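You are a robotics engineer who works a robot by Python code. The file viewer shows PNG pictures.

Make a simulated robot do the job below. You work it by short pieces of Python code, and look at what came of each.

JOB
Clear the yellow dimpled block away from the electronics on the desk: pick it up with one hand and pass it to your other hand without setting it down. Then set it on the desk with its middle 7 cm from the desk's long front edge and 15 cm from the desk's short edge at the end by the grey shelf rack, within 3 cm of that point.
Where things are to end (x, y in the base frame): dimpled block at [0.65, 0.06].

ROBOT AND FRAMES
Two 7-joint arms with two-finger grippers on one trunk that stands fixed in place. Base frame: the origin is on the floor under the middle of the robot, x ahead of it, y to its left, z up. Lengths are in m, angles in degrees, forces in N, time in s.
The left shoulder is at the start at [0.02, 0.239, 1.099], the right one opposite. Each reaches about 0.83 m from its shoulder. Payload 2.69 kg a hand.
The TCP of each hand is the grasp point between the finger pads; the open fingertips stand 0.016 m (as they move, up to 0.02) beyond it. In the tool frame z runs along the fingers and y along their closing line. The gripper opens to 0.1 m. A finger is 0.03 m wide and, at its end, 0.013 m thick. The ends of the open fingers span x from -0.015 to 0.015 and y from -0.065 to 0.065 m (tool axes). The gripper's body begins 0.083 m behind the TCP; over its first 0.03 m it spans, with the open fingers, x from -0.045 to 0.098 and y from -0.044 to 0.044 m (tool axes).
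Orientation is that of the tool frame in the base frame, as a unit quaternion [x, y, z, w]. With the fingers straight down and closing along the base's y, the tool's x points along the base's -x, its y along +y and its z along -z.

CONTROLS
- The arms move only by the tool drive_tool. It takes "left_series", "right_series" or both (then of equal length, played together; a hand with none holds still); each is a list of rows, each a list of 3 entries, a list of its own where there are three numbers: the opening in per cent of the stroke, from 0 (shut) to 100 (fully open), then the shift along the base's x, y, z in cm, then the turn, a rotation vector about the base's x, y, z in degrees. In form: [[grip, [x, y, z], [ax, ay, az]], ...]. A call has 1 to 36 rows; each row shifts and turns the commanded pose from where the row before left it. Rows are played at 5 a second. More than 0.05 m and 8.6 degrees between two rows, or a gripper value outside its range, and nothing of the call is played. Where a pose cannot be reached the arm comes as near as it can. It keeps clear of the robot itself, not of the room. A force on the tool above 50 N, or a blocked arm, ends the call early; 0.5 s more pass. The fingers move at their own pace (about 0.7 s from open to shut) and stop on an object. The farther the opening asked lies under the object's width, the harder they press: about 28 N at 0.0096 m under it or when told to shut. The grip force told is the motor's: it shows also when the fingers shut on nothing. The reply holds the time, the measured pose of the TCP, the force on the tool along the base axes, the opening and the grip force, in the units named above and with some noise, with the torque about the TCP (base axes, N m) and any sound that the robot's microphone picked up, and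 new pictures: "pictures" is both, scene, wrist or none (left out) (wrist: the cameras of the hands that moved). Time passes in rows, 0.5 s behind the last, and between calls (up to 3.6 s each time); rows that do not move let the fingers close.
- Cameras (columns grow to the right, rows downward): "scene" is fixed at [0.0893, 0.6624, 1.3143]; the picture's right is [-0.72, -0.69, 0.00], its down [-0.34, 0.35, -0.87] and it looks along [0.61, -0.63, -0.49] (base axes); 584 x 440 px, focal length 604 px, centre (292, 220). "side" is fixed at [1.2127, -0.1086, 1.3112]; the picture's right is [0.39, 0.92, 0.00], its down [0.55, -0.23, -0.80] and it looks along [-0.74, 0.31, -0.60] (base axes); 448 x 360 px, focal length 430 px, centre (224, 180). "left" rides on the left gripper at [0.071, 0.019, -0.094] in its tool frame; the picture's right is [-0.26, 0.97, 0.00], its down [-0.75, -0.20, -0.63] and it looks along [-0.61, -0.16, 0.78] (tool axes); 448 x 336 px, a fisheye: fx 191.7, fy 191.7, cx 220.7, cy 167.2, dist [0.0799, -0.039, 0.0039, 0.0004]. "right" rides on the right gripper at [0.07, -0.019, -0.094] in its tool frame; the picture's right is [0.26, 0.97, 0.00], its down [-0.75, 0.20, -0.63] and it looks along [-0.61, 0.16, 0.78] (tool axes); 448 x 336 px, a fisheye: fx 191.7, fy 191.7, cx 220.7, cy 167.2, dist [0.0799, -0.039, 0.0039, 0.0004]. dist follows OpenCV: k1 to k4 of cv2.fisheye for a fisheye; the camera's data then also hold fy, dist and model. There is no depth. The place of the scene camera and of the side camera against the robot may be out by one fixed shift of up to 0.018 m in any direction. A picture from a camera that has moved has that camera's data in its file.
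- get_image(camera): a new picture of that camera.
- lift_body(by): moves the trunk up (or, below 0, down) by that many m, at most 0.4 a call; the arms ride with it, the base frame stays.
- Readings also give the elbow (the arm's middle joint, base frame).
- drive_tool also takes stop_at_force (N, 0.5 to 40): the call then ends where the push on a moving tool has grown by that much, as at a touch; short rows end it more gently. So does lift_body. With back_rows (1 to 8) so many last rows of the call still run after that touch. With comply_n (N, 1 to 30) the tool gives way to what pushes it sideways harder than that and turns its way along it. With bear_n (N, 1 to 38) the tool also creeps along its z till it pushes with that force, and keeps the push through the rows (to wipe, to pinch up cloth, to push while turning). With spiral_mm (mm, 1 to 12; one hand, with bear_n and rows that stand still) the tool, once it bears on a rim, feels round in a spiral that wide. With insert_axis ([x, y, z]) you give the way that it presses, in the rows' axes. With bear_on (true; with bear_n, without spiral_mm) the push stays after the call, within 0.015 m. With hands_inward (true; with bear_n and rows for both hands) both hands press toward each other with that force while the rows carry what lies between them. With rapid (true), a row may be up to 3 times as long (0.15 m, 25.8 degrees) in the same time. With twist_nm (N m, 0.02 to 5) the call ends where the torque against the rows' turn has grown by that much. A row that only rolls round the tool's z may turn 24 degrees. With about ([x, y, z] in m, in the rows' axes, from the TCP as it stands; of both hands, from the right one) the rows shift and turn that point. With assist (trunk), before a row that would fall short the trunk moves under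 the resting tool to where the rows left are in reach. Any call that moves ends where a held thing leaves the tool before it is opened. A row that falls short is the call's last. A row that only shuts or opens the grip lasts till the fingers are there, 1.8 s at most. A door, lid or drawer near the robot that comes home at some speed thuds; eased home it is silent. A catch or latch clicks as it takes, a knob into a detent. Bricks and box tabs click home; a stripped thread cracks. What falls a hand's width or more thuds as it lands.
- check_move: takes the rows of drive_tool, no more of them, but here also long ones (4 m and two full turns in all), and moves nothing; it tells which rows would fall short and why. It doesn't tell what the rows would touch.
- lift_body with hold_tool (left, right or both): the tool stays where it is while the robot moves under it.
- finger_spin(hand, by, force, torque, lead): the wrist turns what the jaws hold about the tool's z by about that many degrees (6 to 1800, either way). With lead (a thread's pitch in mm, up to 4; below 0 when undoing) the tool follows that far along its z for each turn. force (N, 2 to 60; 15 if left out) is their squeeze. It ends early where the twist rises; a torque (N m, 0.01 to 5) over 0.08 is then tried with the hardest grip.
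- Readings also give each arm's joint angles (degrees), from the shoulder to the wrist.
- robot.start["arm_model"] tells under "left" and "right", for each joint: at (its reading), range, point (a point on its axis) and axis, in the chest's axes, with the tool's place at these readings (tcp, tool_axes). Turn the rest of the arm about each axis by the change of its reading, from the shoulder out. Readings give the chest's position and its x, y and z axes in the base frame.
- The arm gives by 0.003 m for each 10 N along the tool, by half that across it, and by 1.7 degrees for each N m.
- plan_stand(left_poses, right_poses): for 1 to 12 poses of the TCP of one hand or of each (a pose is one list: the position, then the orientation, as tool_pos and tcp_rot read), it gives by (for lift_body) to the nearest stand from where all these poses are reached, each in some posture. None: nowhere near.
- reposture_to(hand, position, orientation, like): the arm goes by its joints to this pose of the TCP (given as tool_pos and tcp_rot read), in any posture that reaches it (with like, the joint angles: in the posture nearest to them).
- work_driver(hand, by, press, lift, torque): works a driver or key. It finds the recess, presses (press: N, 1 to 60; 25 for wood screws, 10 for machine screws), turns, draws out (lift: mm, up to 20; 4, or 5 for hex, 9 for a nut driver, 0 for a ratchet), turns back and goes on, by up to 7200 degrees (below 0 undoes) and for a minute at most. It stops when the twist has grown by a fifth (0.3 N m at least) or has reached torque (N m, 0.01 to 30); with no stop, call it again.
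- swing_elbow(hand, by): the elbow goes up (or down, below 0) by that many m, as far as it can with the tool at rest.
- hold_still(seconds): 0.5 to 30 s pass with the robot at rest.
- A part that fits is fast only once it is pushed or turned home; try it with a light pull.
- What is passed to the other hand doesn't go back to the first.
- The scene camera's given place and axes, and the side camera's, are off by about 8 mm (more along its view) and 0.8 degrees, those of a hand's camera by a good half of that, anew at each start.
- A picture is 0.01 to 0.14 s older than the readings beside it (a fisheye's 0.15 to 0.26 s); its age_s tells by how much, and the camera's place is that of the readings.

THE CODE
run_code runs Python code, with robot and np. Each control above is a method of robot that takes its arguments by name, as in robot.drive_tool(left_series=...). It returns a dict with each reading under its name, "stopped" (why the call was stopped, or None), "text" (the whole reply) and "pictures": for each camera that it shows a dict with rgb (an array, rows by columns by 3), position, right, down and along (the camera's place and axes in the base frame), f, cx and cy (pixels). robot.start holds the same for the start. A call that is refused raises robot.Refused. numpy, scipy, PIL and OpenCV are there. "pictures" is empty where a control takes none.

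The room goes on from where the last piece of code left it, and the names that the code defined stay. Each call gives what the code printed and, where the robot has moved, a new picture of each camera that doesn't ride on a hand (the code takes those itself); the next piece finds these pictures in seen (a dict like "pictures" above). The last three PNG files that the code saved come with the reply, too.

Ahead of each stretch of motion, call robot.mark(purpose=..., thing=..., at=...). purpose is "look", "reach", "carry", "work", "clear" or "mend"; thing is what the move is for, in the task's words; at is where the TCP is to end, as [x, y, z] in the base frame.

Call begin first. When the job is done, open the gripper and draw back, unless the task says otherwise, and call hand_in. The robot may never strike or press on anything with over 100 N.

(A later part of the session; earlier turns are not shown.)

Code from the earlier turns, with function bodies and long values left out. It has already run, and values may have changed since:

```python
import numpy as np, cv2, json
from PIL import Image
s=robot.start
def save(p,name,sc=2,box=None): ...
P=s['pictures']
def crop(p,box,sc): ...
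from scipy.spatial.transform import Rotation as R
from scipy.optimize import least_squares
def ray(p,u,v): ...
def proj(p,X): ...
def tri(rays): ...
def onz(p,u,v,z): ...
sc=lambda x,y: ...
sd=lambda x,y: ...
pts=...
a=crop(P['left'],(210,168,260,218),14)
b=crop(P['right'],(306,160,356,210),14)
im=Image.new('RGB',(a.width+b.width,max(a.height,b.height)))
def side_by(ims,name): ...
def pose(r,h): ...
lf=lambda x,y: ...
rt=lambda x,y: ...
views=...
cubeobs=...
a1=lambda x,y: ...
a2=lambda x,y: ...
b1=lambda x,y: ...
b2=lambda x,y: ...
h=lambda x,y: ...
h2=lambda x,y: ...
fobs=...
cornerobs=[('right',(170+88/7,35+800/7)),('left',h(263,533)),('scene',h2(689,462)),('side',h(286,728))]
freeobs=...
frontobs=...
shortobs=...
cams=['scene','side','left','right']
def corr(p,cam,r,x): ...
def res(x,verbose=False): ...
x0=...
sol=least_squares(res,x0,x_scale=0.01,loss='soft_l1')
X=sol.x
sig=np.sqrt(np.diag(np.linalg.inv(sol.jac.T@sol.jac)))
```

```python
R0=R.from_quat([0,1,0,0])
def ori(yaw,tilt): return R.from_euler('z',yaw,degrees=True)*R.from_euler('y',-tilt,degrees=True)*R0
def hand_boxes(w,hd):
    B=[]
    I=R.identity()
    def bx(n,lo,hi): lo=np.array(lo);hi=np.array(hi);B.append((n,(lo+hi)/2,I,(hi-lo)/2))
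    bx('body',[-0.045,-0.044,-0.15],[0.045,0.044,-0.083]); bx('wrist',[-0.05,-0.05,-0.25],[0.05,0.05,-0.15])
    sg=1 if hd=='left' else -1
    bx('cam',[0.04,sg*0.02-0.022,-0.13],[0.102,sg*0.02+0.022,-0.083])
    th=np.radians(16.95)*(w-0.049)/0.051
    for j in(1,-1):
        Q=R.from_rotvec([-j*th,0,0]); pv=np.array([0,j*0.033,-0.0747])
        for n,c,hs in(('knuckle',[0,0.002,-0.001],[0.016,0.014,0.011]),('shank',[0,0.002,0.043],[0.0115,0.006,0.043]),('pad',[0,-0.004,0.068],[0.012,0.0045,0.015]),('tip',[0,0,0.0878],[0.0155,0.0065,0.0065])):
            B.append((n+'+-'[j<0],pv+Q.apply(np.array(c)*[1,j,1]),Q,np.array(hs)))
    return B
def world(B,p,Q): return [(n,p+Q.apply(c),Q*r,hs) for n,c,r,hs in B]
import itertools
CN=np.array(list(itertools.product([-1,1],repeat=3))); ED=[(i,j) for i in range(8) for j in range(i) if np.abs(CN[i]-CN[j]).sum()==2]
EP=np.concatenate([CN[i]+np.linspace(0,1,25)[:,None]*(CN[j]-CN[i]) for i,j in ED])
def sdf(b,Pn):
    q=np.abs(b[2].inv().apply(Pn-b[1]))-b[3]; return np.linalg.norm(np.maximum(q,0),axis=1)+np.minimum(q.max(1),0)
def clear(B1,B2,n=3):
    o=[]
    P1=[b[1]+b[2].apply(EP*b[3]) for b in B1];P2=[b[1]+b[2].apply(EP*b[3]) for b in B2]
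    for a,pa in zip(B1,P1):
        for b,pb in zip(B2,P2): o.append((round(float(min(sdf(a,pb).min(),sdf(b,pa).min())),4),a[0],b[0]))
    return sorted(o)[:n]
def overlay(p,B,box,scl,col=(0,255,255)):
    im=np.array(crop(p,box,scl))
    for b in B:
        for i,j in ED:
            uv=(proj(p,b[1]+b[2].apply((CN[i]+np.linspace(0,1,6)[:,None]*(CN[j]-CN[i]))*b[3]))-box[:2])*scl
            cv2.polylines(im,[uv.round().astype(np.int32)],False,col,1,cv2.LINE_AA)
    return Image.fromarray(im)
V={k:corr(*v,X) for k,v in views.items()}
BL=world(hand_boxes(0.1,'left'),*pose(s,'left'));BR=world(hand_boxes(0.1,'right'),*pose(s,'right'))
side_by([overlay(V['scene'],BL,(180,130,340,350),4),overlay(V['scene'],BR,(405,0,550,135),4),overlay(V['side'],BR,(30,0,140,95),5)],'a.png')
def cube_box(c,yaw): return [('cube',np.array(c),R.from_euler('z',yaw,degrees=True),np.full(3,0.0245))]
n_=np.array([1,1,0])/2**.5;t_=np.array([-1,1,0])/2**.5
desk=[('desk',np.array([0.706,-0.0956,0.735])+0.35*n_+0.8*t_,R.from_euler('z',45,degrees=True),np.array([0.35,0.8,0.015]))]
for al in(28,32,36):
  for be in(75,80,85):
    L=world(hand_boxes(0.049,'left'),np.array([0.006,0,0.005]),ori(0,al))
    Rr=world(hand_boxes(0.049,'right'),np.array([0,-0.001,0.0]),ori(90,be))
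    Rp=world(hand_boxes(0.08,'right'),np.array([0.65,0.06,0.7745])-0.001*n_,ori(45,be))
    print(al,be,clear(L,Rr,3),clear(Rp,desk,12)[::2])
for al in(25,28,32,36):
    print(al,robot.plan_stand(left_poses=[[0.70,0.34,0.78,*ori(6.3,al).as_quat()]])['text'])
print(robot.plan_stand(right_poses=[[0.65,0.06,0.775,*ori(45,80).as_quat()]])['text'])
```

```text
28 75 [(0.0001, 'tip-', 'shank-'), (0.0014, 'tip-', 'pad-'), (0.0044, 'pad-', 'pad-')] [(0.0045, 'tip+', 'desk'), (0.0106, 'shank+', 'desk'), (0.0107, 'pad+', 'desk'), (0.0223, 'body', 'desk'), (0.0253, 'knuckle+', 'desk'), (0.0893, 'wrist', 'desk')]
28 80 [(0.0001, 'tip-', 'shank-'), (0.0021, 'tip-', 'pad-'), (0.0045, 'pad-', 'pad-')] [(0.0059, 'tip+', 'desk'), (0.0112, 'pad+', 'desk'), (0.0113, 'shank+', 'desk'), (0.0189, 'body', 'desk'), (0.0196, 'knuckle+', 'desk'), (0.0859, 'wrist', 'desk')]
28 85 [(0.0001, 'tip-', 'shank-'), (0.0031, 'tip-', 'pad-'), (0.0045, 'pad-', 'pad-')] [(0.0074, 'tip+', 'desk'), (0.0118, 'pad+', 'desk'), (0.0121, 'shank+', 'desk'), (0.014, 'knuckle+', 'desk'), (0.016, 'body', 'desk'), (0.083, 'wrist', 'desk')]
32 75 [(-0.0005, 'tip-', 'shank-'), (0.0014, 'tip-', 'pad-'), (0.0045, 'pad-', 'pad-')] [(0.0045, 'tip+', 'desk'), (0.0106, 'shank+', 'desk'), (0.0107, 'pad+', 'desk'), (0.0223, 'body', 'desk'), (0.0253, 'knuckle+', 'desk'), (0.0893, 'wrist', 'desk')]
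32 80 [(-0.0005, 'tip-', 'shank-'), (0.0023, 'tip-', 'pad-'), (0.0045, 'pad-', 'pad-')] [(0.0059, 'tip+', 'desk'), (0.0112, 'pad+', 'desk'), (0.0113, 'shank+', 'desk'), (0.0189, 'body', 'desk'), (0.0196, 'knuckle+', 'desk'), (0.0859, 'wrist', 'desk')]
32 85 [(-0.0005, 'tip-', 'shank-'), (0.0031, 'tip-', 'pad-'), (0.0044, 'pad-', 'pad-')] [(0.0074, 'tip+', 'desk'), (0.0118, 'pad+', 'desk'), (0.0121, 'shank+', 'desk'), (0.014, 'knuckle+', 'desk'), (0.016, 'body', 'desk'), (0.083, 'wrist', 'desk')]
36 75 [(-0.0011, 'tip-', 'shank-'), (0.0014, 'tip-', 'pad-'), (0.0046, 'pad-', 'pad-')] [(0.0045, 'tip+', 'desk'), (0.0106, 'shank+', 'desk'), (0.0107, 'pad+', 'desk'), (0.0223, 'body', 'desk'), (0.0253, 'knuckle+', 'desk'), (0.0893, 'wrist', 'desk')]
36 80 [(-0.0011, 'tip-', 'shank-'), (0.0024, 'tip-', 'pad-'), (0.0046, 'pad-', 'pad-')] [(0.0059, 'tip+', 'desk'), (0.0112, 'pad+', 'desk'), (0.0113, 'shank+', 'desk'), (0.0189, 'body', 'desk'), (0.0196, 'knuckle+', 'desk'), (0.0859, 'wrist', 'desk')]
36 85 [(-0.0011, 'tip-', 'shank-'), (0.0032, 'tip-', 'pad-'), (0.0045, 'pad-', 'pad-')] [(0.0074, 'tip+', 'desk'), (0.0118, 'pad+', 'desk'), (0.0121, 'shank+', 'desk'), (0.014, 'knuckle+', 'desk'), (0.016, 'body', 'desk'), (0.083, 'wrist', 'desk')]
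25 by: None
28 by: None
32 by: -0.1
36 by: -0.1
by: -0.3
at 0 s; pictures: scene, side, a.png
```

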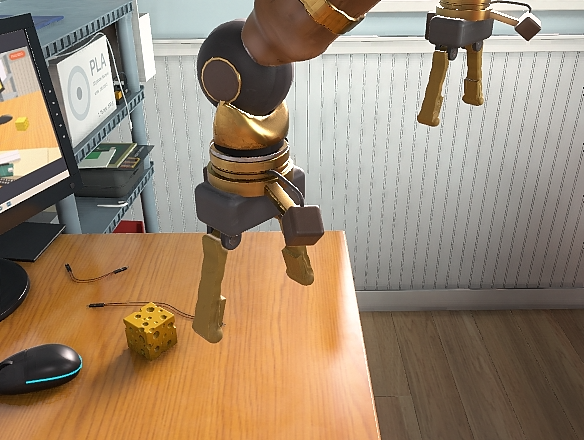

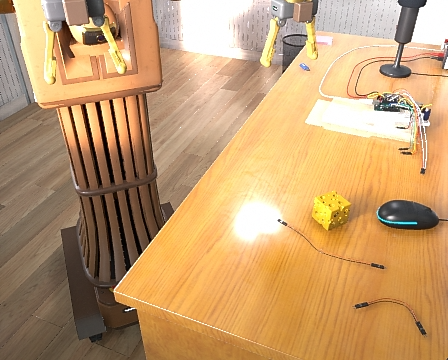

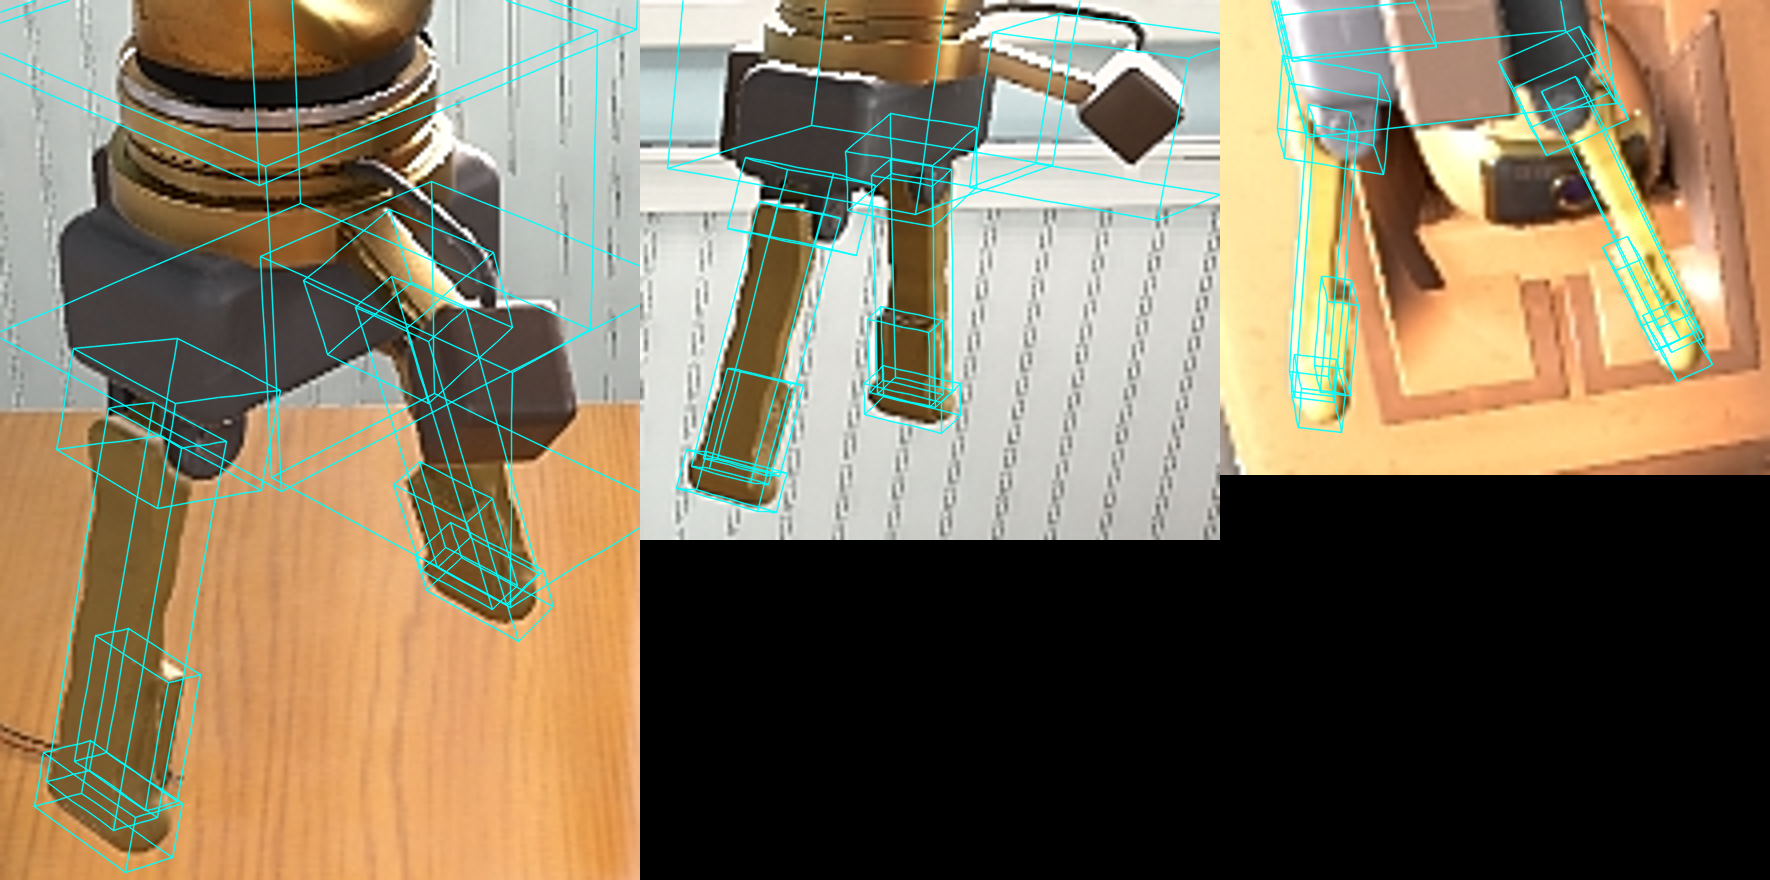

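```python
def row(g,p0,Q0,p1,Q1): return [float(g),[float(v) for v in (np.array(p1)-p0)*100],[float(v) for v in (Q1*Q0.inv()).as_rotvec(degrees=True)]]
def rows_for(r,hd,wps):
    p,Q=pose(r,hd);o=[]
    for p1,Q1 in wps: o.append(row(100,p,Q,p1,Q1));p=np.array(p1);Q=Q1
    return o
for al in(32,36,40,45):
    Q=ori(6.3,al); g=np.array([0.694,0.339,0.779])
    print(al,robot.check_move(left_series=rows_for(s,'left',[(g-Q.apply([0,0,0.08]),Q),(g,Q)]))['text'])
for be in(35,45,60,75,80):
    Q=ori(45,be); g=np.array([0.65,0.06,0.775])
    print(be,robot.check_move(right_series=rows_for(s,'right',[([0.53,0.04,0.91],Q),([0.58,0.09,0.9],Q),(g,Q)]))['text'])
```

```text
32 every row is in reach
36 every row is in reach
40 every row is in reach
45 every row is in reach
35 every row is in reach
45 every row is in reach
60 every row is in reach
75 every row is in reach
80 every row is in reach
at 0 s; pictures: scene, side
```

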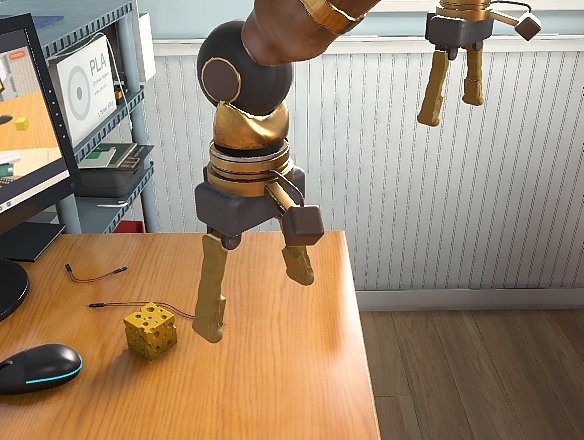

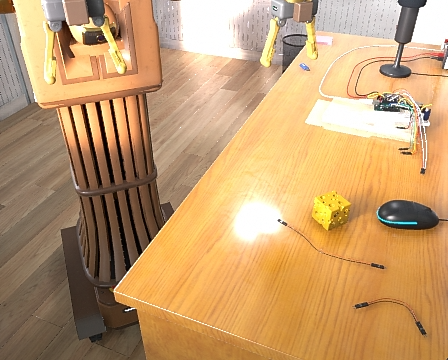

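```python
al,be=32,78
for bo in(-0.002,0,0.002):
  for zo in(0.005,0.008):
    L=world(hand_boxes(0.049,'left'),np.array([bo,0,zo]),ori(0,al))
    Rr=world(hand_boxes(0.049,'right'),np.array([0,0.002,0.0]),ori(90,be))
    print(bo,zo,clear(L,Rr,4))
L=world(hand_boxes(0.075,'left'),np.array([0,0,0.007]),ori(0,al))
print('open',clear(L,Rr,4)); print('bodies',clear(L[:3],Rr,3),clear(L,Rr[:3],3))
C0=np.array([0.694,0.339,0.7745]); QL=ori(6.3,al); G=C0+[0,0,0.007]
print('desk',clear(world(hand_boxes(0.085,'left'),G,QL),desk,10))
print('mouse',tri([ray(V['scene'],*h2(165,725)),ray(V['side'],*h(942,535))]),'wire',onz(V['side'],*h(760,592),0.75),onz(V['side'],*h(802,628),0.75))
H=np.array([0.60,0.14,0.88]); QLh=ori(-45,al); QR=ori(45,be); zR=QR.apply([0,0,1])
pr,Qr=pose(s,'right')
Lw=[(G-QL.apply([0,0,0.08]),QL),(G,QL),(G+[-0.01,0,0.05],QL),(H+[0,0,0.007],QLh),(H+[0,0,0.007],QLh),(H+[0,0,0.007],QLh),(H+[0,0,0.06],QLh),(H+[-0.1,0.15,0.13],QLh),(H+[-0.1,0.15,0.13],QLh),(H+[-0.1,0.15,0.13],QLh)]
Rw=[(pr,Qr)]*3+[(H-0.09*zR,QR),(H+0.002*zR,QR),(H+0.002*zR,QR),(H+0.002*zR,QR),(H+0.002*zR,QR),([0.651,0.061,0.772],QR),(np.array([0.65,0.06,0.8])-0.1*zR,QR)]
ls=rows_for(s,'left',Lw);rs=rows_for(s,'right',Rw)
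for i,g in enumerate([85,85,49,49,49,49,72,72,72,72]): ls[i][0]=g
for i,g in enumerate([100,100,100,85,85,49,49,49,49,80]): rs[i][0]=g
print(robot.check_move(left_series=ls,right_series=rs)['text'])
```

```text
-0.002 0.005 [(0.003, 'shank-', 'shank+'), (0.0053, 'pad-', 'shank+'), (0.0055, 'pad+', 'tip+'), (0.0062, 'tip-', 'pad-')]
-0.002 0.008 [(0.0046, 'shank-', 'shank+'), (0.0054, 'pad-', 'shank+'), (0.0067, 'tip+', 'tip-'), (0.0068, 'tip-', 'pad-')]
0 0.005 [(0.0047, 'shank-', 'shank+'), (0.0055, 'tip-', 'shank-'), (0.0056, 'tip-', 'pad-'), (0.0059, 'tip+', 'tip-')]
0 0.008 [(0.0053, 'tip+', 'tip-'), (0.0055, 'tip-', 'shank-'), (0.0062, 'tip-', 'pad-'), (0.0063, 'shank-', 'shank+')]
0.002 0.005 [(0.0035, 'tip-', 'shank-'), (0.0051, 'tip+', 'tip-'), (0.0053, 'tip-', 'pad-'), (0.0064, 'shank-', 'shank+')]
0.002 0.008 [(0.0035, 'tip-', 'shank-'), (0.0045, 'tip+', 'tip-'), (0.0059, 'tip-', 'pad-'), (0.0079, 'shank-', 'shank+')]
open [(0.005, 'shank-', 'shank+'), (0.0055, 'tip-', 'shank-'), (0.007, 'pad-', 'shank+'), (0.0099, 'shank-', 'knuckle+')]
bodies [(0.0292, 'body', 'body'), (0.0408, 'body', 'knuckle+'), (0.0482, 'body', 'shank+')] [(0.0195, 'knuckle-', 'body'), (0.0256, 'shank-', 'body'), (0.0282, 'tip-', 'body')]
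desk [(0.0073, 'tip+', 'desk'), (0.0073, 'tip-', 'desk'), (0.0167, 'shank+', 'desk'), (0.0167, 'shank-', 'desk'), (0.0181, 'pad+', 'desk'), (0.0181, 'pad-', 'desk'), (0.0478, 'cam', 'desk'), (0.076, 'knuckle+', 'desk'), (0.076, 'knuckle-', 'desk'), (0.078, 'body', 'desk')]
mouse (array([0.7236, 0.4303, 0.7582]), [0.0, 0.0]) wire [0.7172 0.2662 0.75  ] [0.7621 0.2749 0.75  ]
every row is in reach
at 0 s; pictures: scene, side
```

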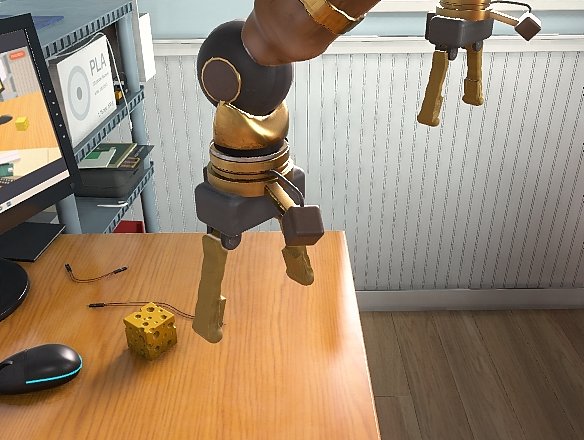

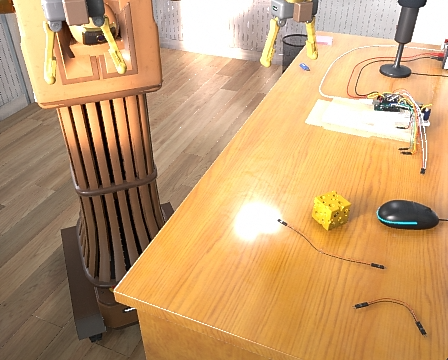

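```python
from math import comb
cmd={hd:pose(s,hd) for hd in('left','right')}
def ease(u): return 0.5-0.5*np.cos(np.pi*np.clip(u,0,1))
def bez(pts,u):
    n=len(pts)-1; return sum(comb(n,i)*u**i*(1-u)**(n-i)*np.array(p,float) for i,p in enumerate(pts))
def traj(hd,pts,Q1,n,g0,g1=None,rot=(0,1),start=None):
    p0,Q0=start or cmd[hd]; g1=g0 if g1 is None else g1
    rv=(Q1*Q0.inv()).as_rotvec(); o=[]
    for i in range(1,n+1):
        u=ease(i/n); w=ease((i/n-rot[0])/(rot[1]-rot[0]))
        o.append((g0+(g1-g0)*i/n,bez([p0]+list(pts),u),R.from_rotvec(rv*w)*Q0))
    return o
def torows(hd,T):
    p,Q=cmd[hd];o=[]
    for g,p1,Q1 in T: o.append(row(g,p,Q,p1,Q1));p=p1;Q=Q1
    return o
def go(left=None,right=None,**kw):
    a={}
    if left: a['left_series']=torows('left',left)
    if right: a['right_series']=torows('right',right)
    r=robot.drive_tool(**a,**kw)
    for hd,T in(('left',left),('right',right)):
        if T:
            cmd[hd]=pose(r,hd) if r['stopped'] else (T[-1][1],T[-1][2])
            p,Q=pose(r,hd); print(hd,'err',p-T[-1][1],(Q*T[-1][2].inv()).as_rotvec(degrees=True).round(2))
    print(r['text']); return r
zL=QL.apply([0,0,1]); pre=G-0.06*zL
robot.mark(purpose='reach',thing='yellow dimpled block',at=[float(v) for v in G])
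r1=go(left=traj('left',[G-0.16*zL,pre],QL,13,100),pictures='both')
views['left1']=(r1['pictures']['left'],'left',r1);views['scene1']=(r1['pictures']['scene'],'scene',r1);views['side1']=(r1['pictures']['side'],'side',r1)
V={k:corr(*v,X) for k,v in views.items()}
BL=world(hand_boxes(0.1,'left'),*pose(r1,'left'))[3:]
overlay(V['left1'],cube_box(C0,6.3),(0,0,448,336),2.5).save('a.png')
uv=proj(V['left1'],C0)[0].astype(int); bx=(uv[0]-55,uv[1]-55,uv[0]+55,uv[1]+55); print(bx)
side_by([crop(V['left1'],bx,7),overlay(V['left1'],cube_box(C0,6.3),bx,7)],'b.png')
side_by([overlay(V['scene1'],BL+cube_box(C0,6.3),(100,200,240,380),5),overlay(V['side1'],BL+cube_box(C0,6.3),(270,115,380,245),7)],'c.png')
```

```text
left err [-0.0004 -0.0039 -0.0006] [ 0.14  0.29 -0.18]
time_s: 3.8
left_tool_pos: [0.662, 0.3316, 0.8318]
left_tcp_rot: [-0.051, 0.961, 0.016, 0.273]
left_ft_force: [0.0, 0.2, 0.3]
left_ft_torque: [0.02, -0.01, 0.0]
left_opening: 0.1002
left_grip_force: 0.0
left_joint angles: [116.9, 8.5, -3.3, 74.3, 4.9, -9.7, -7.8]
left_elbow: [0.3171, 0.2854, 1.2188]
right_tool_pos: [0.4933, -0.0549, 1.0537]
right_tcp_rot: [-0.001, 1.0, -0.001, -0.001]
right_ft_force: [0.4, 0.0, -0.4]
right_ft_torque: [-0.03, 0.03, 0.0]
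right_opening: 0.0997
right_grip_force: 0.2
right_joint angles: [146.5, -6.1, 26.4, 79.2, -10.9, -67.7, 29.4]
right_elbow: [0.2175, -0.1887, 1.3508]
left joints allow a turn about the tool's z of: [220.0, -220.0]
trunk travel left (down, up): [-0.325, 0.365]
chest position: [0.0207, 0.0007, 1.0987]
chest axes: [[0.9999, 0.0003, -0.0173], [-0.0003, 1.0, 0.0], [0.0173, 0.0, 0.9999]]
Traceback (most recent call last):
  File "code9", line 31, in <module>
    views['left1']=(r1['pictures']['left'],'left',r1);views['scene1']=(r1['pictures']['scene'],'scene',r1);views['side1']=(r1['pictures']['side'],'side',r1)
                                                                                                                           ~~~~~~~~~~~~~~^^^^^^^^
KeyError: 'side'
at 4 s; pictures: scene, side
```

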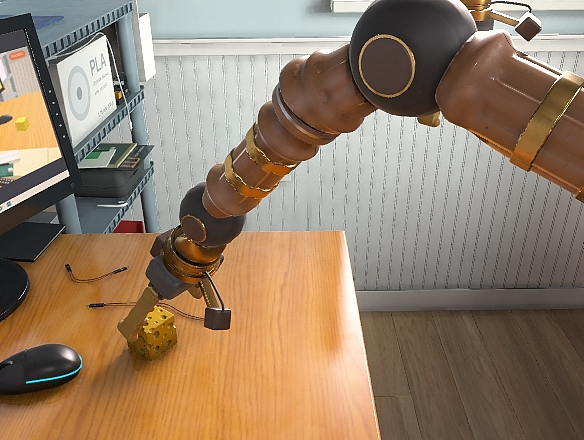

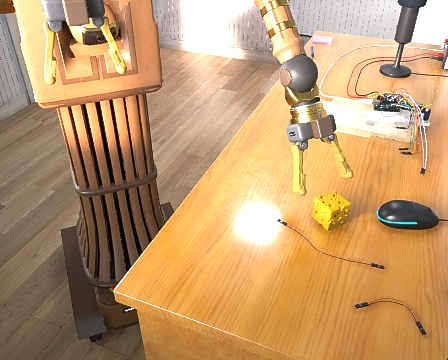

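```python
g1=robot.get_image(camera='left'); print(g1.keys()); print(g1['text']); print({k:v for k,v in g1['pictures']['left'].items() if k!='rgb'}); print({k:v for k,v in r1['pictures']['left'].items() if k!='rgb'})
rr=g1 if 'left_tool_pos' in g1 else r1
views['left1']=(g1['pictures']['left'],'left',rr);views['scene1']=(seen['scene'],'scene',rr);views['side1']=(seen['side'],'side',rr)
V={k:corr(*v,X) for k,v in views.items()}
BL=world(hand_boxes(0.1,'left'),*pose(rr,'left'))[3:]
overlay(V['left1'],cube_box(C0,6.3),(0,0,448,336),2.5).save('a.png')
uv=proj(V['left1'],C0)[0].astype(int); bx=(uv[0]-55,uv[1]-55,uv[0]+55,uv[1]+55); print(bx)
side_by([crop(V['left1'],bx,7),overlay(V['left1'],cube_box(C0,6.3),bx,7)],'b.png')
side_by([overlay(V['scene1'],BL+cube_box(C0,6.3),(100,240,240,380),6),overlay(V['side1'],BL+cube_box(C0,6.3),(270,115,380,245),7)],'c.png')
```

```text
dict_keys(['stopped', 'text', 'taken', 'pictures'])
taken
{'position': array([0.5515, 0.3394, 0.8761]), 'right': array([0.1133, 0.984 , 0.1375]), 'down': array([ 0.3274, -0.1676,  0.9298]), 'along': array([ 0.9381, -0.0604, -0.3413]), 'f': 191.7, 'cx': 220.7, 'cy': 167.2, 'fy': 191.7, 'dist': array([ 0.0799, -0.039 ,  0.0039,  0.0004]), 'model': 'fisheye', 'age_s': 0.179}
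{'position': array([0.5515, 0.3394, 0.8761]), 'right': array([0.1133, 0.984 , 0.1375]), 'down': array([ 0.3274, -0.1676,  0.9298]), 'along': array([ 0.9381, -0.0604, -0.3413]), 'f': 191.7, 'cx': 220.7, 'cy': 167.2, 'fy': 191.7, 'dist': array([ 0.0799, -0.039 ,  0.0039,  0.0004]), 'model': 'fisheye', 'age_s': 0.179}
(np.int64(167), np.int64(63), np.int64(277), np.int64(173))
at 4 s; pictures: a.png, b.png, c.png
```

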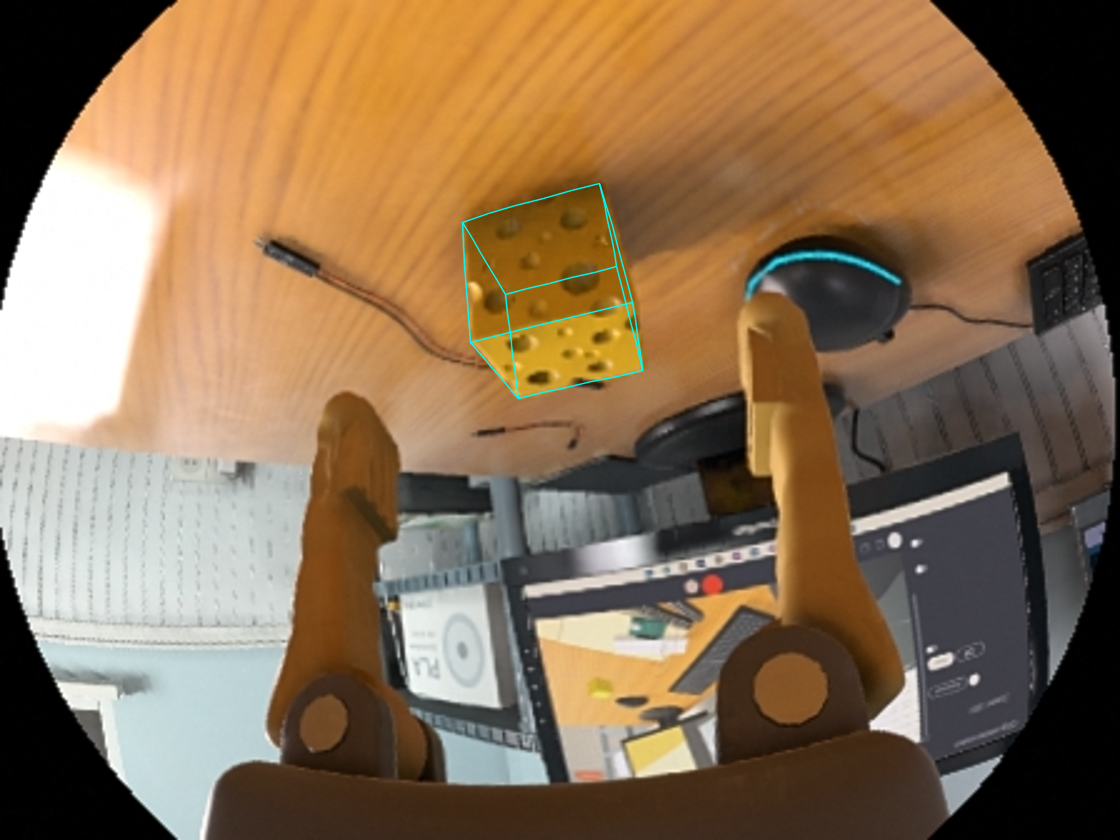

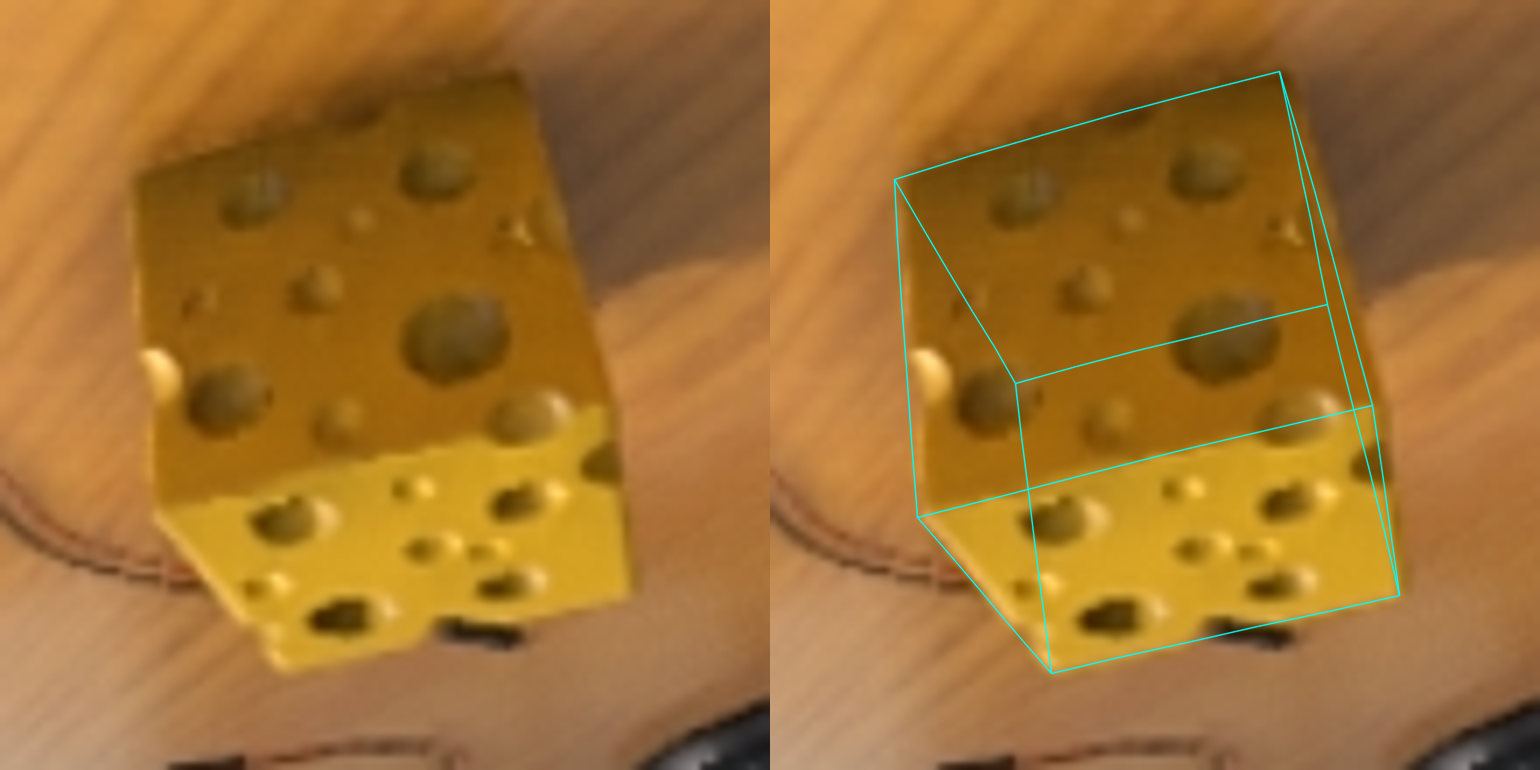

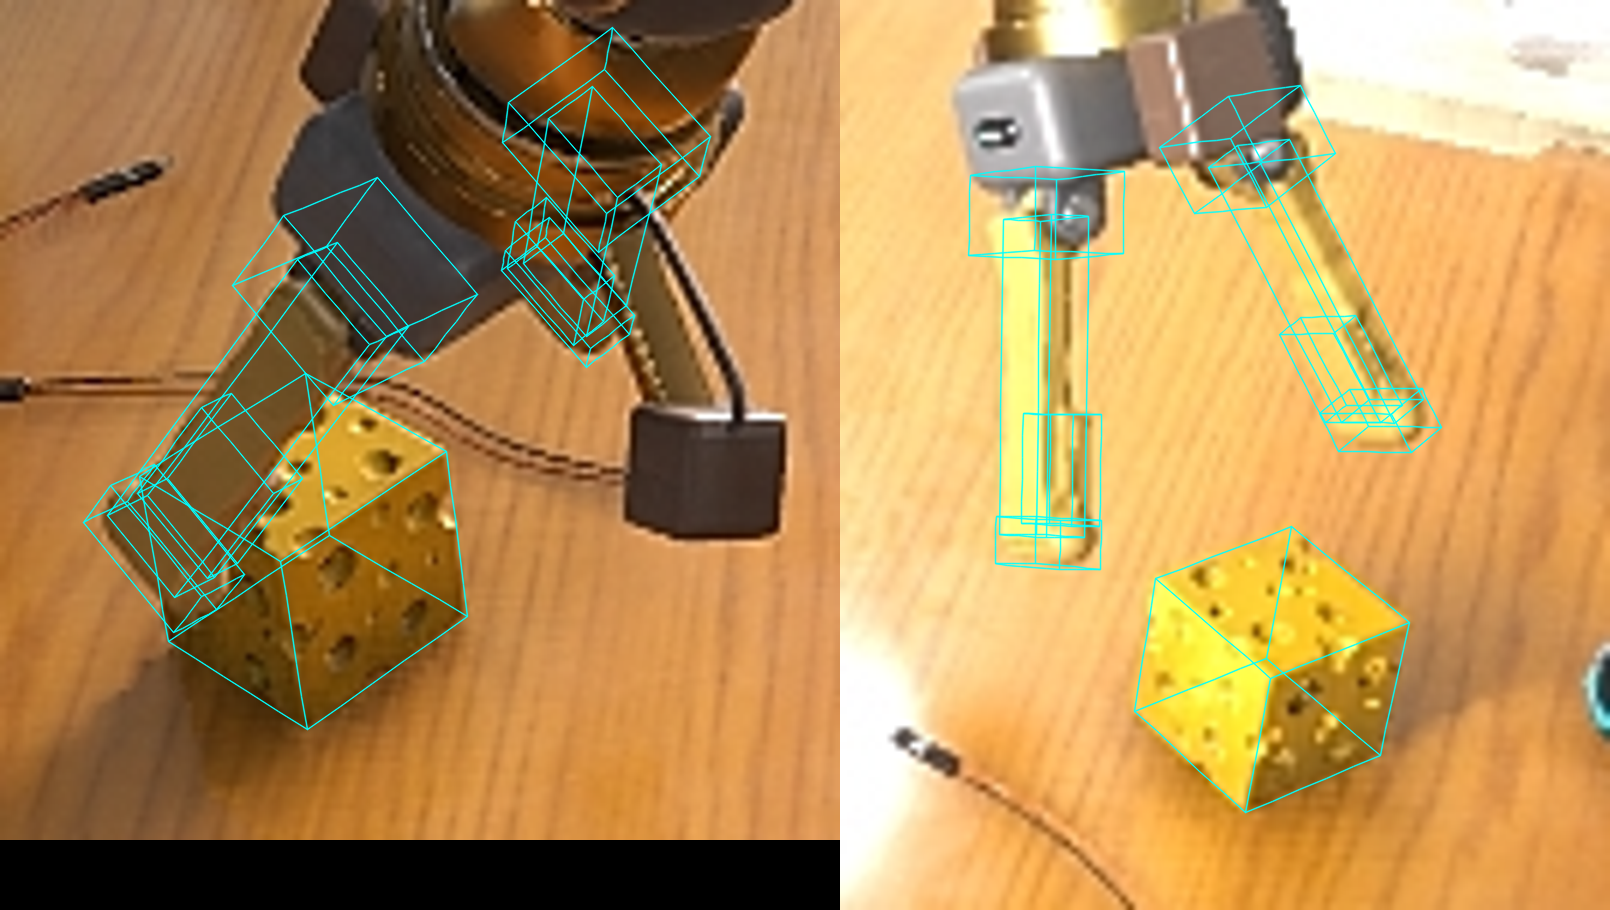

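```python
C0=np.array([0.694,0.3396,0.7745]); G=C0+[0,0,0.007]; QL=ori(6.0,al)
cmd['left']=pose(r1,'left')
robot.mark(purpose='reach',thing='yellow dimpled block',at=[float(v) for v in G])
r2=go(left=traj('left',[G-[0,0.0008,0]],QL,6,100,76),pictures='wrist')
e=G-pose(r2,'left')[0]; print(e)
if not r2['stopped'] and np.abs(e).max()<0.003:
    r3=go(left=[(0,*cmd['left'])],pictures='wrist')
else: r3=r2
pv=corr(robot.get_image(camera='left')['pictures']['left'],'left',r3,X)
overlay(pv,cube_box(C0,6.0),(0,0,448,336),3).save('a.png')
```

```text
left err [-0.003   0.0021  0.0012] [-0.1  -0.08  0.17]
time_s: 5.4
left_tool_pos: [0.691, 0.3409, 0.7827]
left_tcp_rot: [-0.052, 0.96, 0.014, 0.276]
left_ft_force: [0.3, 0.5, 0.0]
left_ft_torque: [-0.01, -0.01, 0.02]
left_opening: 0.0758
left_grip_force: 0.0
left_joint angles: [105.0, 9.4, -1.5, 58.8, 5.0, -13.0, -8.2]
left_elbow: [0.3345, 0.2927, 1.1535]
right_tool_pos: [0.4934, -0.0548, 1.0537]
right_tcp_rot: [-0.001, 1.0, -0.001, -0.001]
right_ft_force: [0.2, 0.2, 0.1]
right_ft_torque: [-0.02, -0.02, 0.02]
right_opening: 0.0997
right_grip_force: 0.1
right_joint angles: [146.6, -6.1, 26.4, 79.2, -10.9, -67.6, 29.4]
right_elbow: [0.2175, -0.1887, 1.3508]
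left joints allow a turn about the tool's z of: [200.0, -210.0]
trunk travel left (down, up): [-0.325, 0.365]
chest position: [0.0209, 0.0008, 1.0987]
chest axes: [[0.9998, 0.0002, -0.0174], [-0.0002, 1.0, -0.0001], [0.0174, 0.0001, 0.9998]]
[ 0.003  -0.0013 -0.0012]
at 5 s; pictures: scene, side, a.png
```

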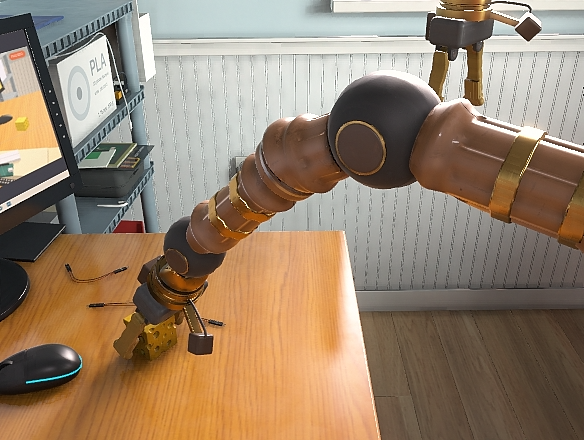

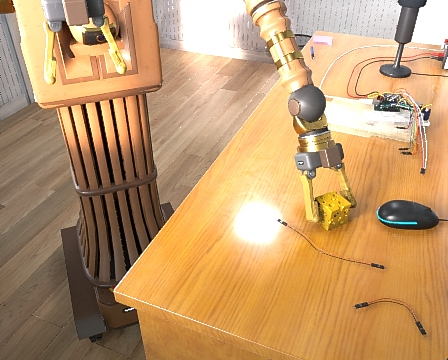

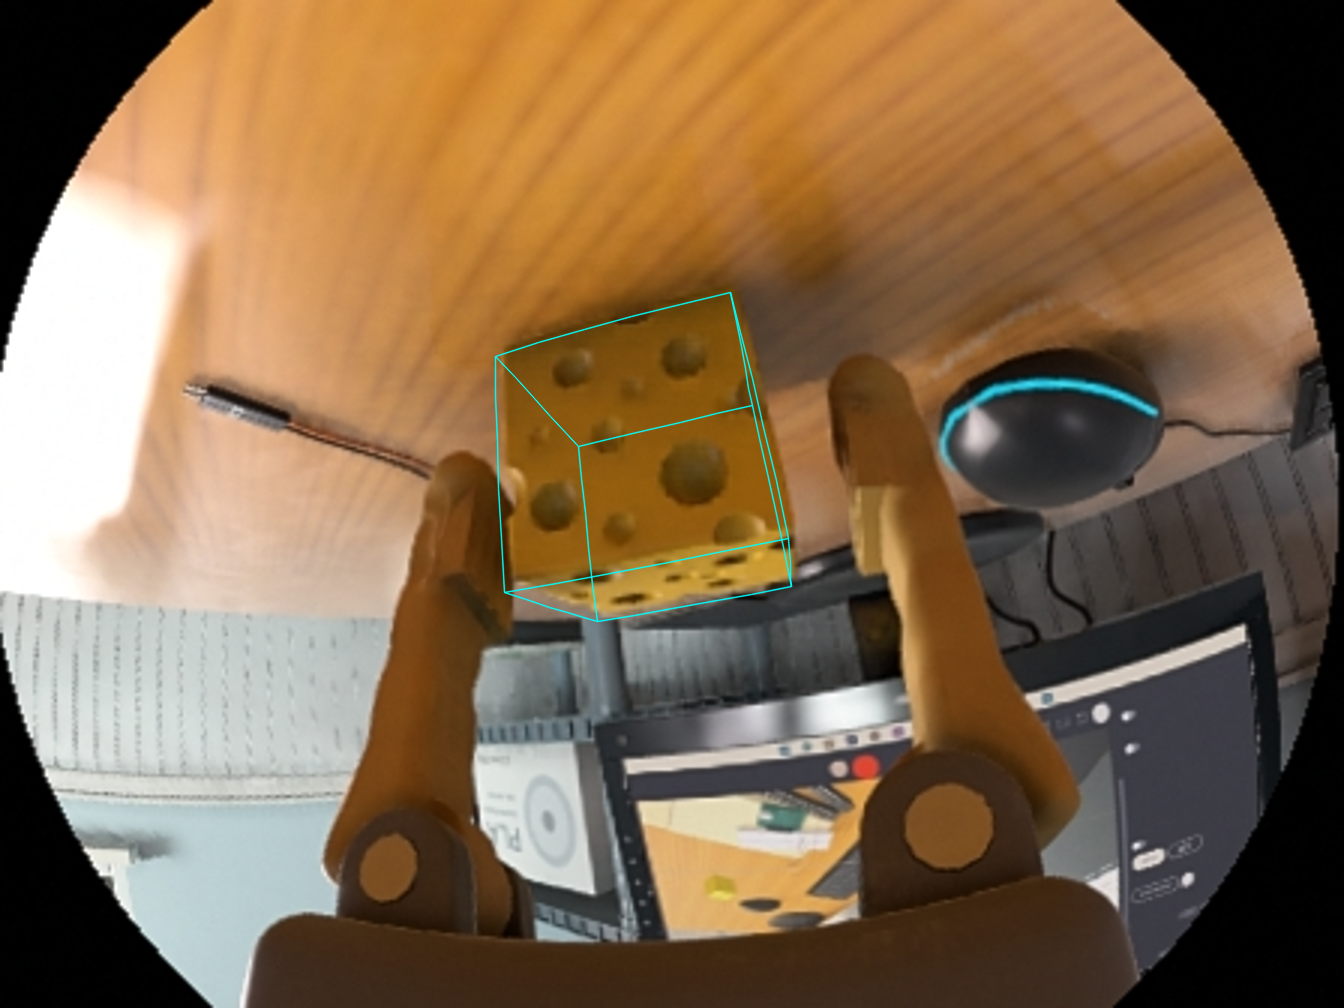

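```python
p,Q=cmd['left']; p=p+[0.003,0,-0.0005]
r3=go(left=[(66,p,Q),(56,p,Q),(0,p,Q)],pictures='wrist')
pv=corr(robot.get_image(camera='left')['pictures']['left'],'left',r3,X)
overlay(pv,cube_box(C0,6.0),(100,60,350,260),5).save('a.png')
```

```text
left err [-0.0018  0.002   0.0019] [-0.12 -0.23  0.29]
time_s: 7.1
left_tool_pos: [0.6952, 0.3408, 0.7829]
left_tcp_rot: [-0.053, 0.959, 0.014, 0.277]
left_ft_force: [0.0, 0.1, 0.0]
left_mean force: [0.04, -0.23, 0.29]
left_ft_torque: [0.01, 0.01, -0.02]
left_opening: 0.0499
left_grip_force: 27.9
left_joint angles: [104.3, 9.6, -1.4, 57.3, 5.1, -13.7, -8.2]
left_elbow: [0.3346, 0.2932, 1.1492]
right_tool_pos: [0.4934, -0.0547, 1.0536]
right_tcp_rot: [-0.001, 1.0, -0.001, -0.001]
right_ft_force: [0.6, -0.1, -0.5]
right_mean force: [0.15, -0.28, 0.03]
right_ft_torque: [0.01, 0.01, 0.0]
right_opening: 0.0997
right_grip_force: 0.0
right_joint angles: [146.5, -6.1, 26.4, 79.2, -10.9, -67.7, 29.4]
right_elbow: [0.2175, -0.1887, 1.3508]
left joints allow a turn about the tool's z of: [200.0, -210.0]
trunk travel left (down, up): [-0.325, 0.365]
chest position: [0.0208, 0.0009, 1.0987]
chest axes: [[0.9998, 0.0002, -0.0174], [-0.0002, 1.0, -0.0002], [0.0174, 0.0002, 0.9998]]
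at 7 s; pictures: scene, side, a.png
```

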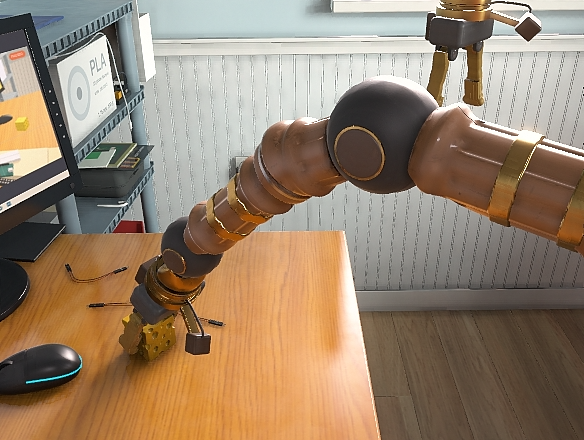

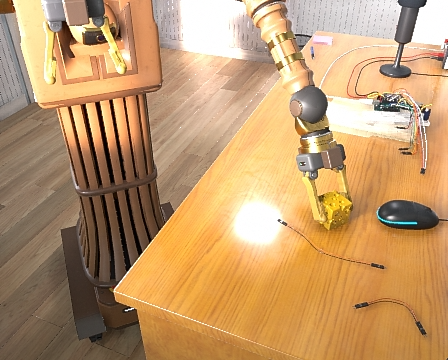

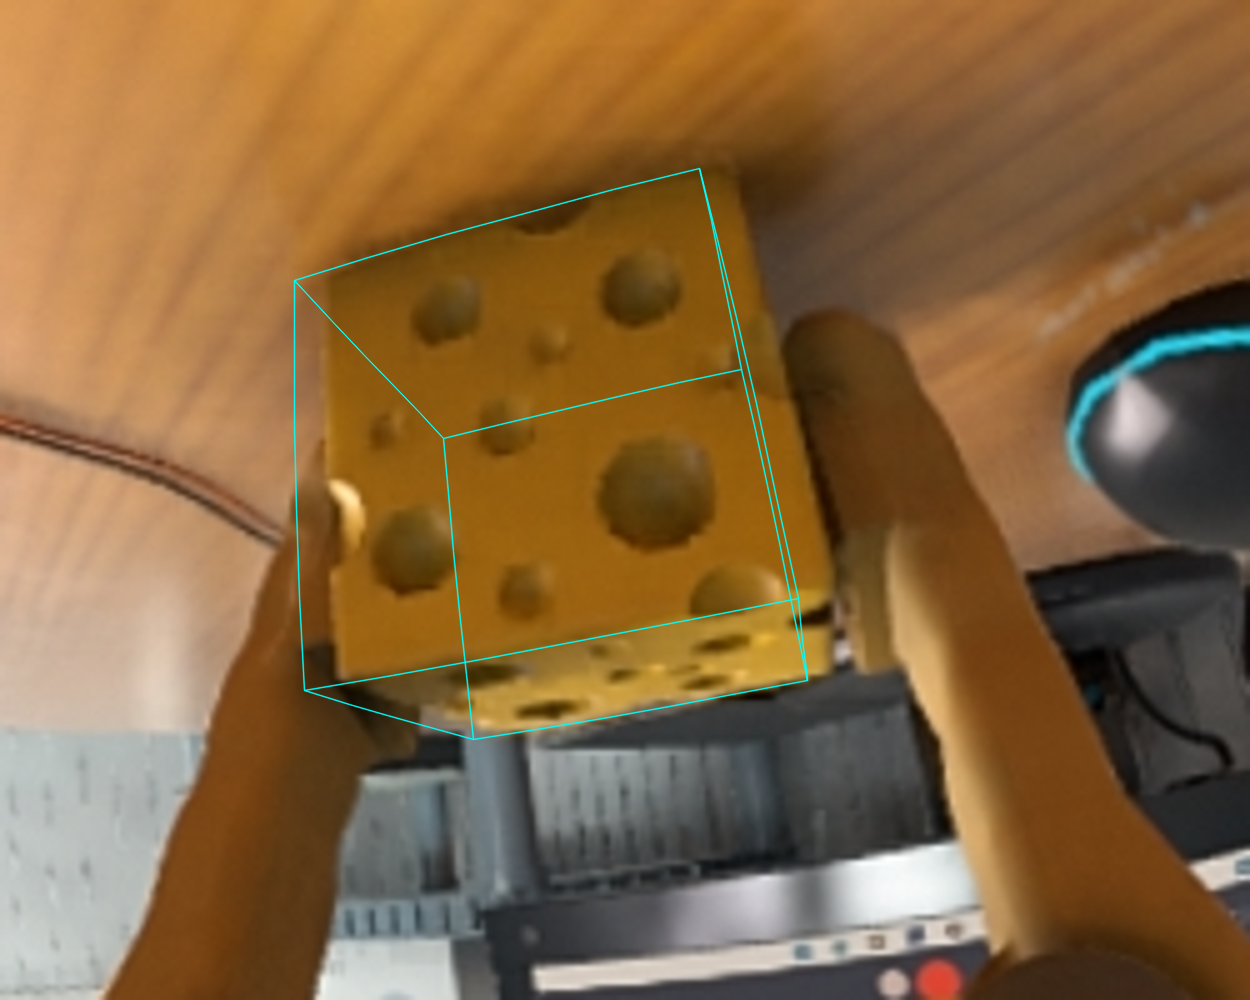

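```python
pL,QLm=pose(r3,'left')
cL=QLm.inv().apply(C0-pL); cL[1]=0; RcL=QLm.inv()*R.from_euler('z',6.3,degrees=True); print(cL)
TL=traj('left',[cmd['left'][0]+[-0.005,0,0.10],H+[0.02,0.08,0.008],H+[0,0,0.008]],QLh,18,0,rot=(0.15,1))
TR=traj('right',[H-0.15*zR,H-0.08*zR],QR,18,100)
worst=[]
for a,b in zip(TL,TR):
    A=world(hand_boxes(0.05,'left'),a[1],a[2]);Bq=world(hand_boxes(0.1,'right'),b[1],b[2])
    worst.append((clear(A,Bq,1)[0][0],clear(Bq,desk,1)[0][0]))
print(worst)
ck=robot.check_move(left_series=torows('left',TL),right_series=torows('right',TR))['text'];print(ck)
if 'every row' in ck and np.min(worst)>0.02:
    robot.mark(purpose='carry',thing='yellow dimpled block',at=[float(v) for v in TL[-1][1]])
    r4=go(left=TL,right=TR,pictures='wrist')
```

```text
[0.0056 0.     0.0064]
[(0.2676, 0.2941), (0.2602, 0.2883), (0.2485, 0.279), (0.2358, 0.2671), (0.2237, 0.252), (0.2116, 0.234), (0.196, 0.2156), (0.1766, 0.1977), (0.1555, 0.1792), (0.1339, 0.1608), (0.1068, 0.1463), (0.0824, 0.1363), (0.0613, 0.1305), (0.0453, 0.1281), (0.0352, 0.1274), (0.0303, 0.1185), (0.0288, 0.1119), (0.0285, 0.1097)]
every row is in reach
left err [0.     0.0016 0.0014] [-0.69 -0.12  0.2 ]
right err [-0.0035 -0.0008  0.0009] [-0.1   0.17  0.07]
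time_s: 12.5
left_tool_pos: [0.6, 0.1416, 0.8894]
left_tcp_rot: [0.365, 0.888, -0.11, 0.258]
left_ft_force: [0.7, -0.3, -0.6]
left_ft_torque: [0.02, -0.01, 0.02]
left_opening: 0.0499
left_grip_force: 28.1
left_joint angles: [125.1, 16.8, 23.0, 88.6, -11.8, -17.0, -39.8]
left_elbow: [0.2926, 0.321, 1.2563]
right_tool_pos: [0.5412, 0.0839, 0.8975]
right_tcp_rot: [-0.298, 0.719, 0.241, 0.58]
right_ft_force: [1.3, -0.6, -0.4]
right_ft_torque: [-0.01, 0.01, 0.03]
right_opening: 0.0997
right_grip_force: 0.1
right_joint angles: [116.4, -9.7, 24.2, 102.7, -23.7, 58.2, -11.0]
right_elbow: [0.3138, -0.1728, 1.2166]
left joints allow a turn about the tool's z of: [170.0, -270.0]
right joints allow a turn about the tool's z of: [360.0, -20.0]
trunk travel left (down, up): [-0.325, 0.365]
chest position: [0.0209, 0.0008, 1.0987]
chest axes: [[0.9998, 0.0001, -0.0174], [-0.0001, 1.0, 0.0], [0.0174, 0.0, 0.9998]]
at 13 s; pictures: scene, side
```

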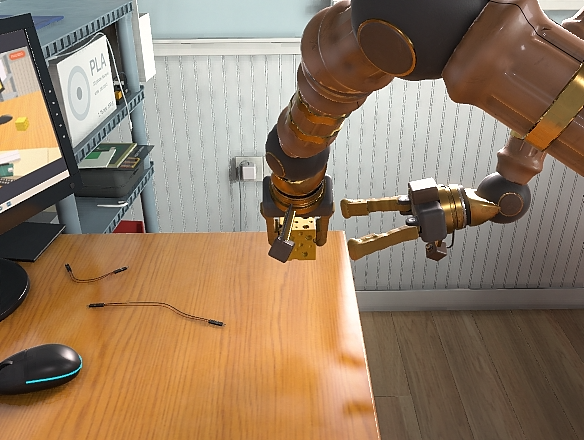

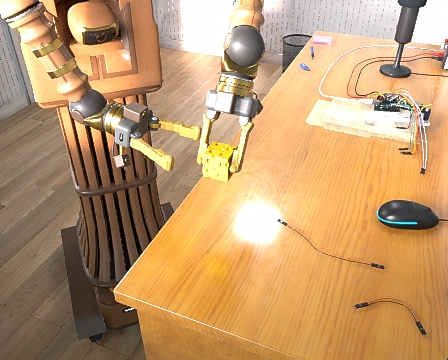

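```python
def cube_from(r,hd,c,Rc):
    p,Q=pose(r,hd); return [('cube',p+Q.apply(c),Q*Rc,np.full(3,0.025))]
cb=cube_from(r4,'left',cL,RcL); print(cb[0][1],cb[0][2].as_euler('xyz',degrees=True))
raw4={c:robot.get_image(camera=c)['pictures'][c] for c in cams}
W={c:corr(raw4[c],c,r4,X) for c in cams}
BL=world(hand_boxes(0.05,'left'),*pose(r4,'left'));BR=world(hand_boxes(0.1,'right'),*pose(r4,'right'))
overlay(W['right'],cb,(0,0,448,336),3).save('a.png')
uv=proj(W['right'],cb[0][1])[0].astype(int); bx=(uv[0]-55,uv[1]-45,uv[0]+65,uv[1]+85); print(bx)
side_by([crop(W['right'],bx,6),overlay(W['right'],cb+BL[7:],bx,6)],'b.png')
side_by([overlay(W['left'],cb,(130,70,300,230),4),overlay(W['side'],cb+BL[3:]+BR[3:],(120,100,265,195),7)],'c.png')
```

```text
[0.5991 0.1425 0.881 ] [ -0.2582  -0.3531 -44.7888]
(np.int64(160), np.int64(62), np.int64(280), np.int64(192))
at 13 s; pictures: a.png, b.png, c.png
```

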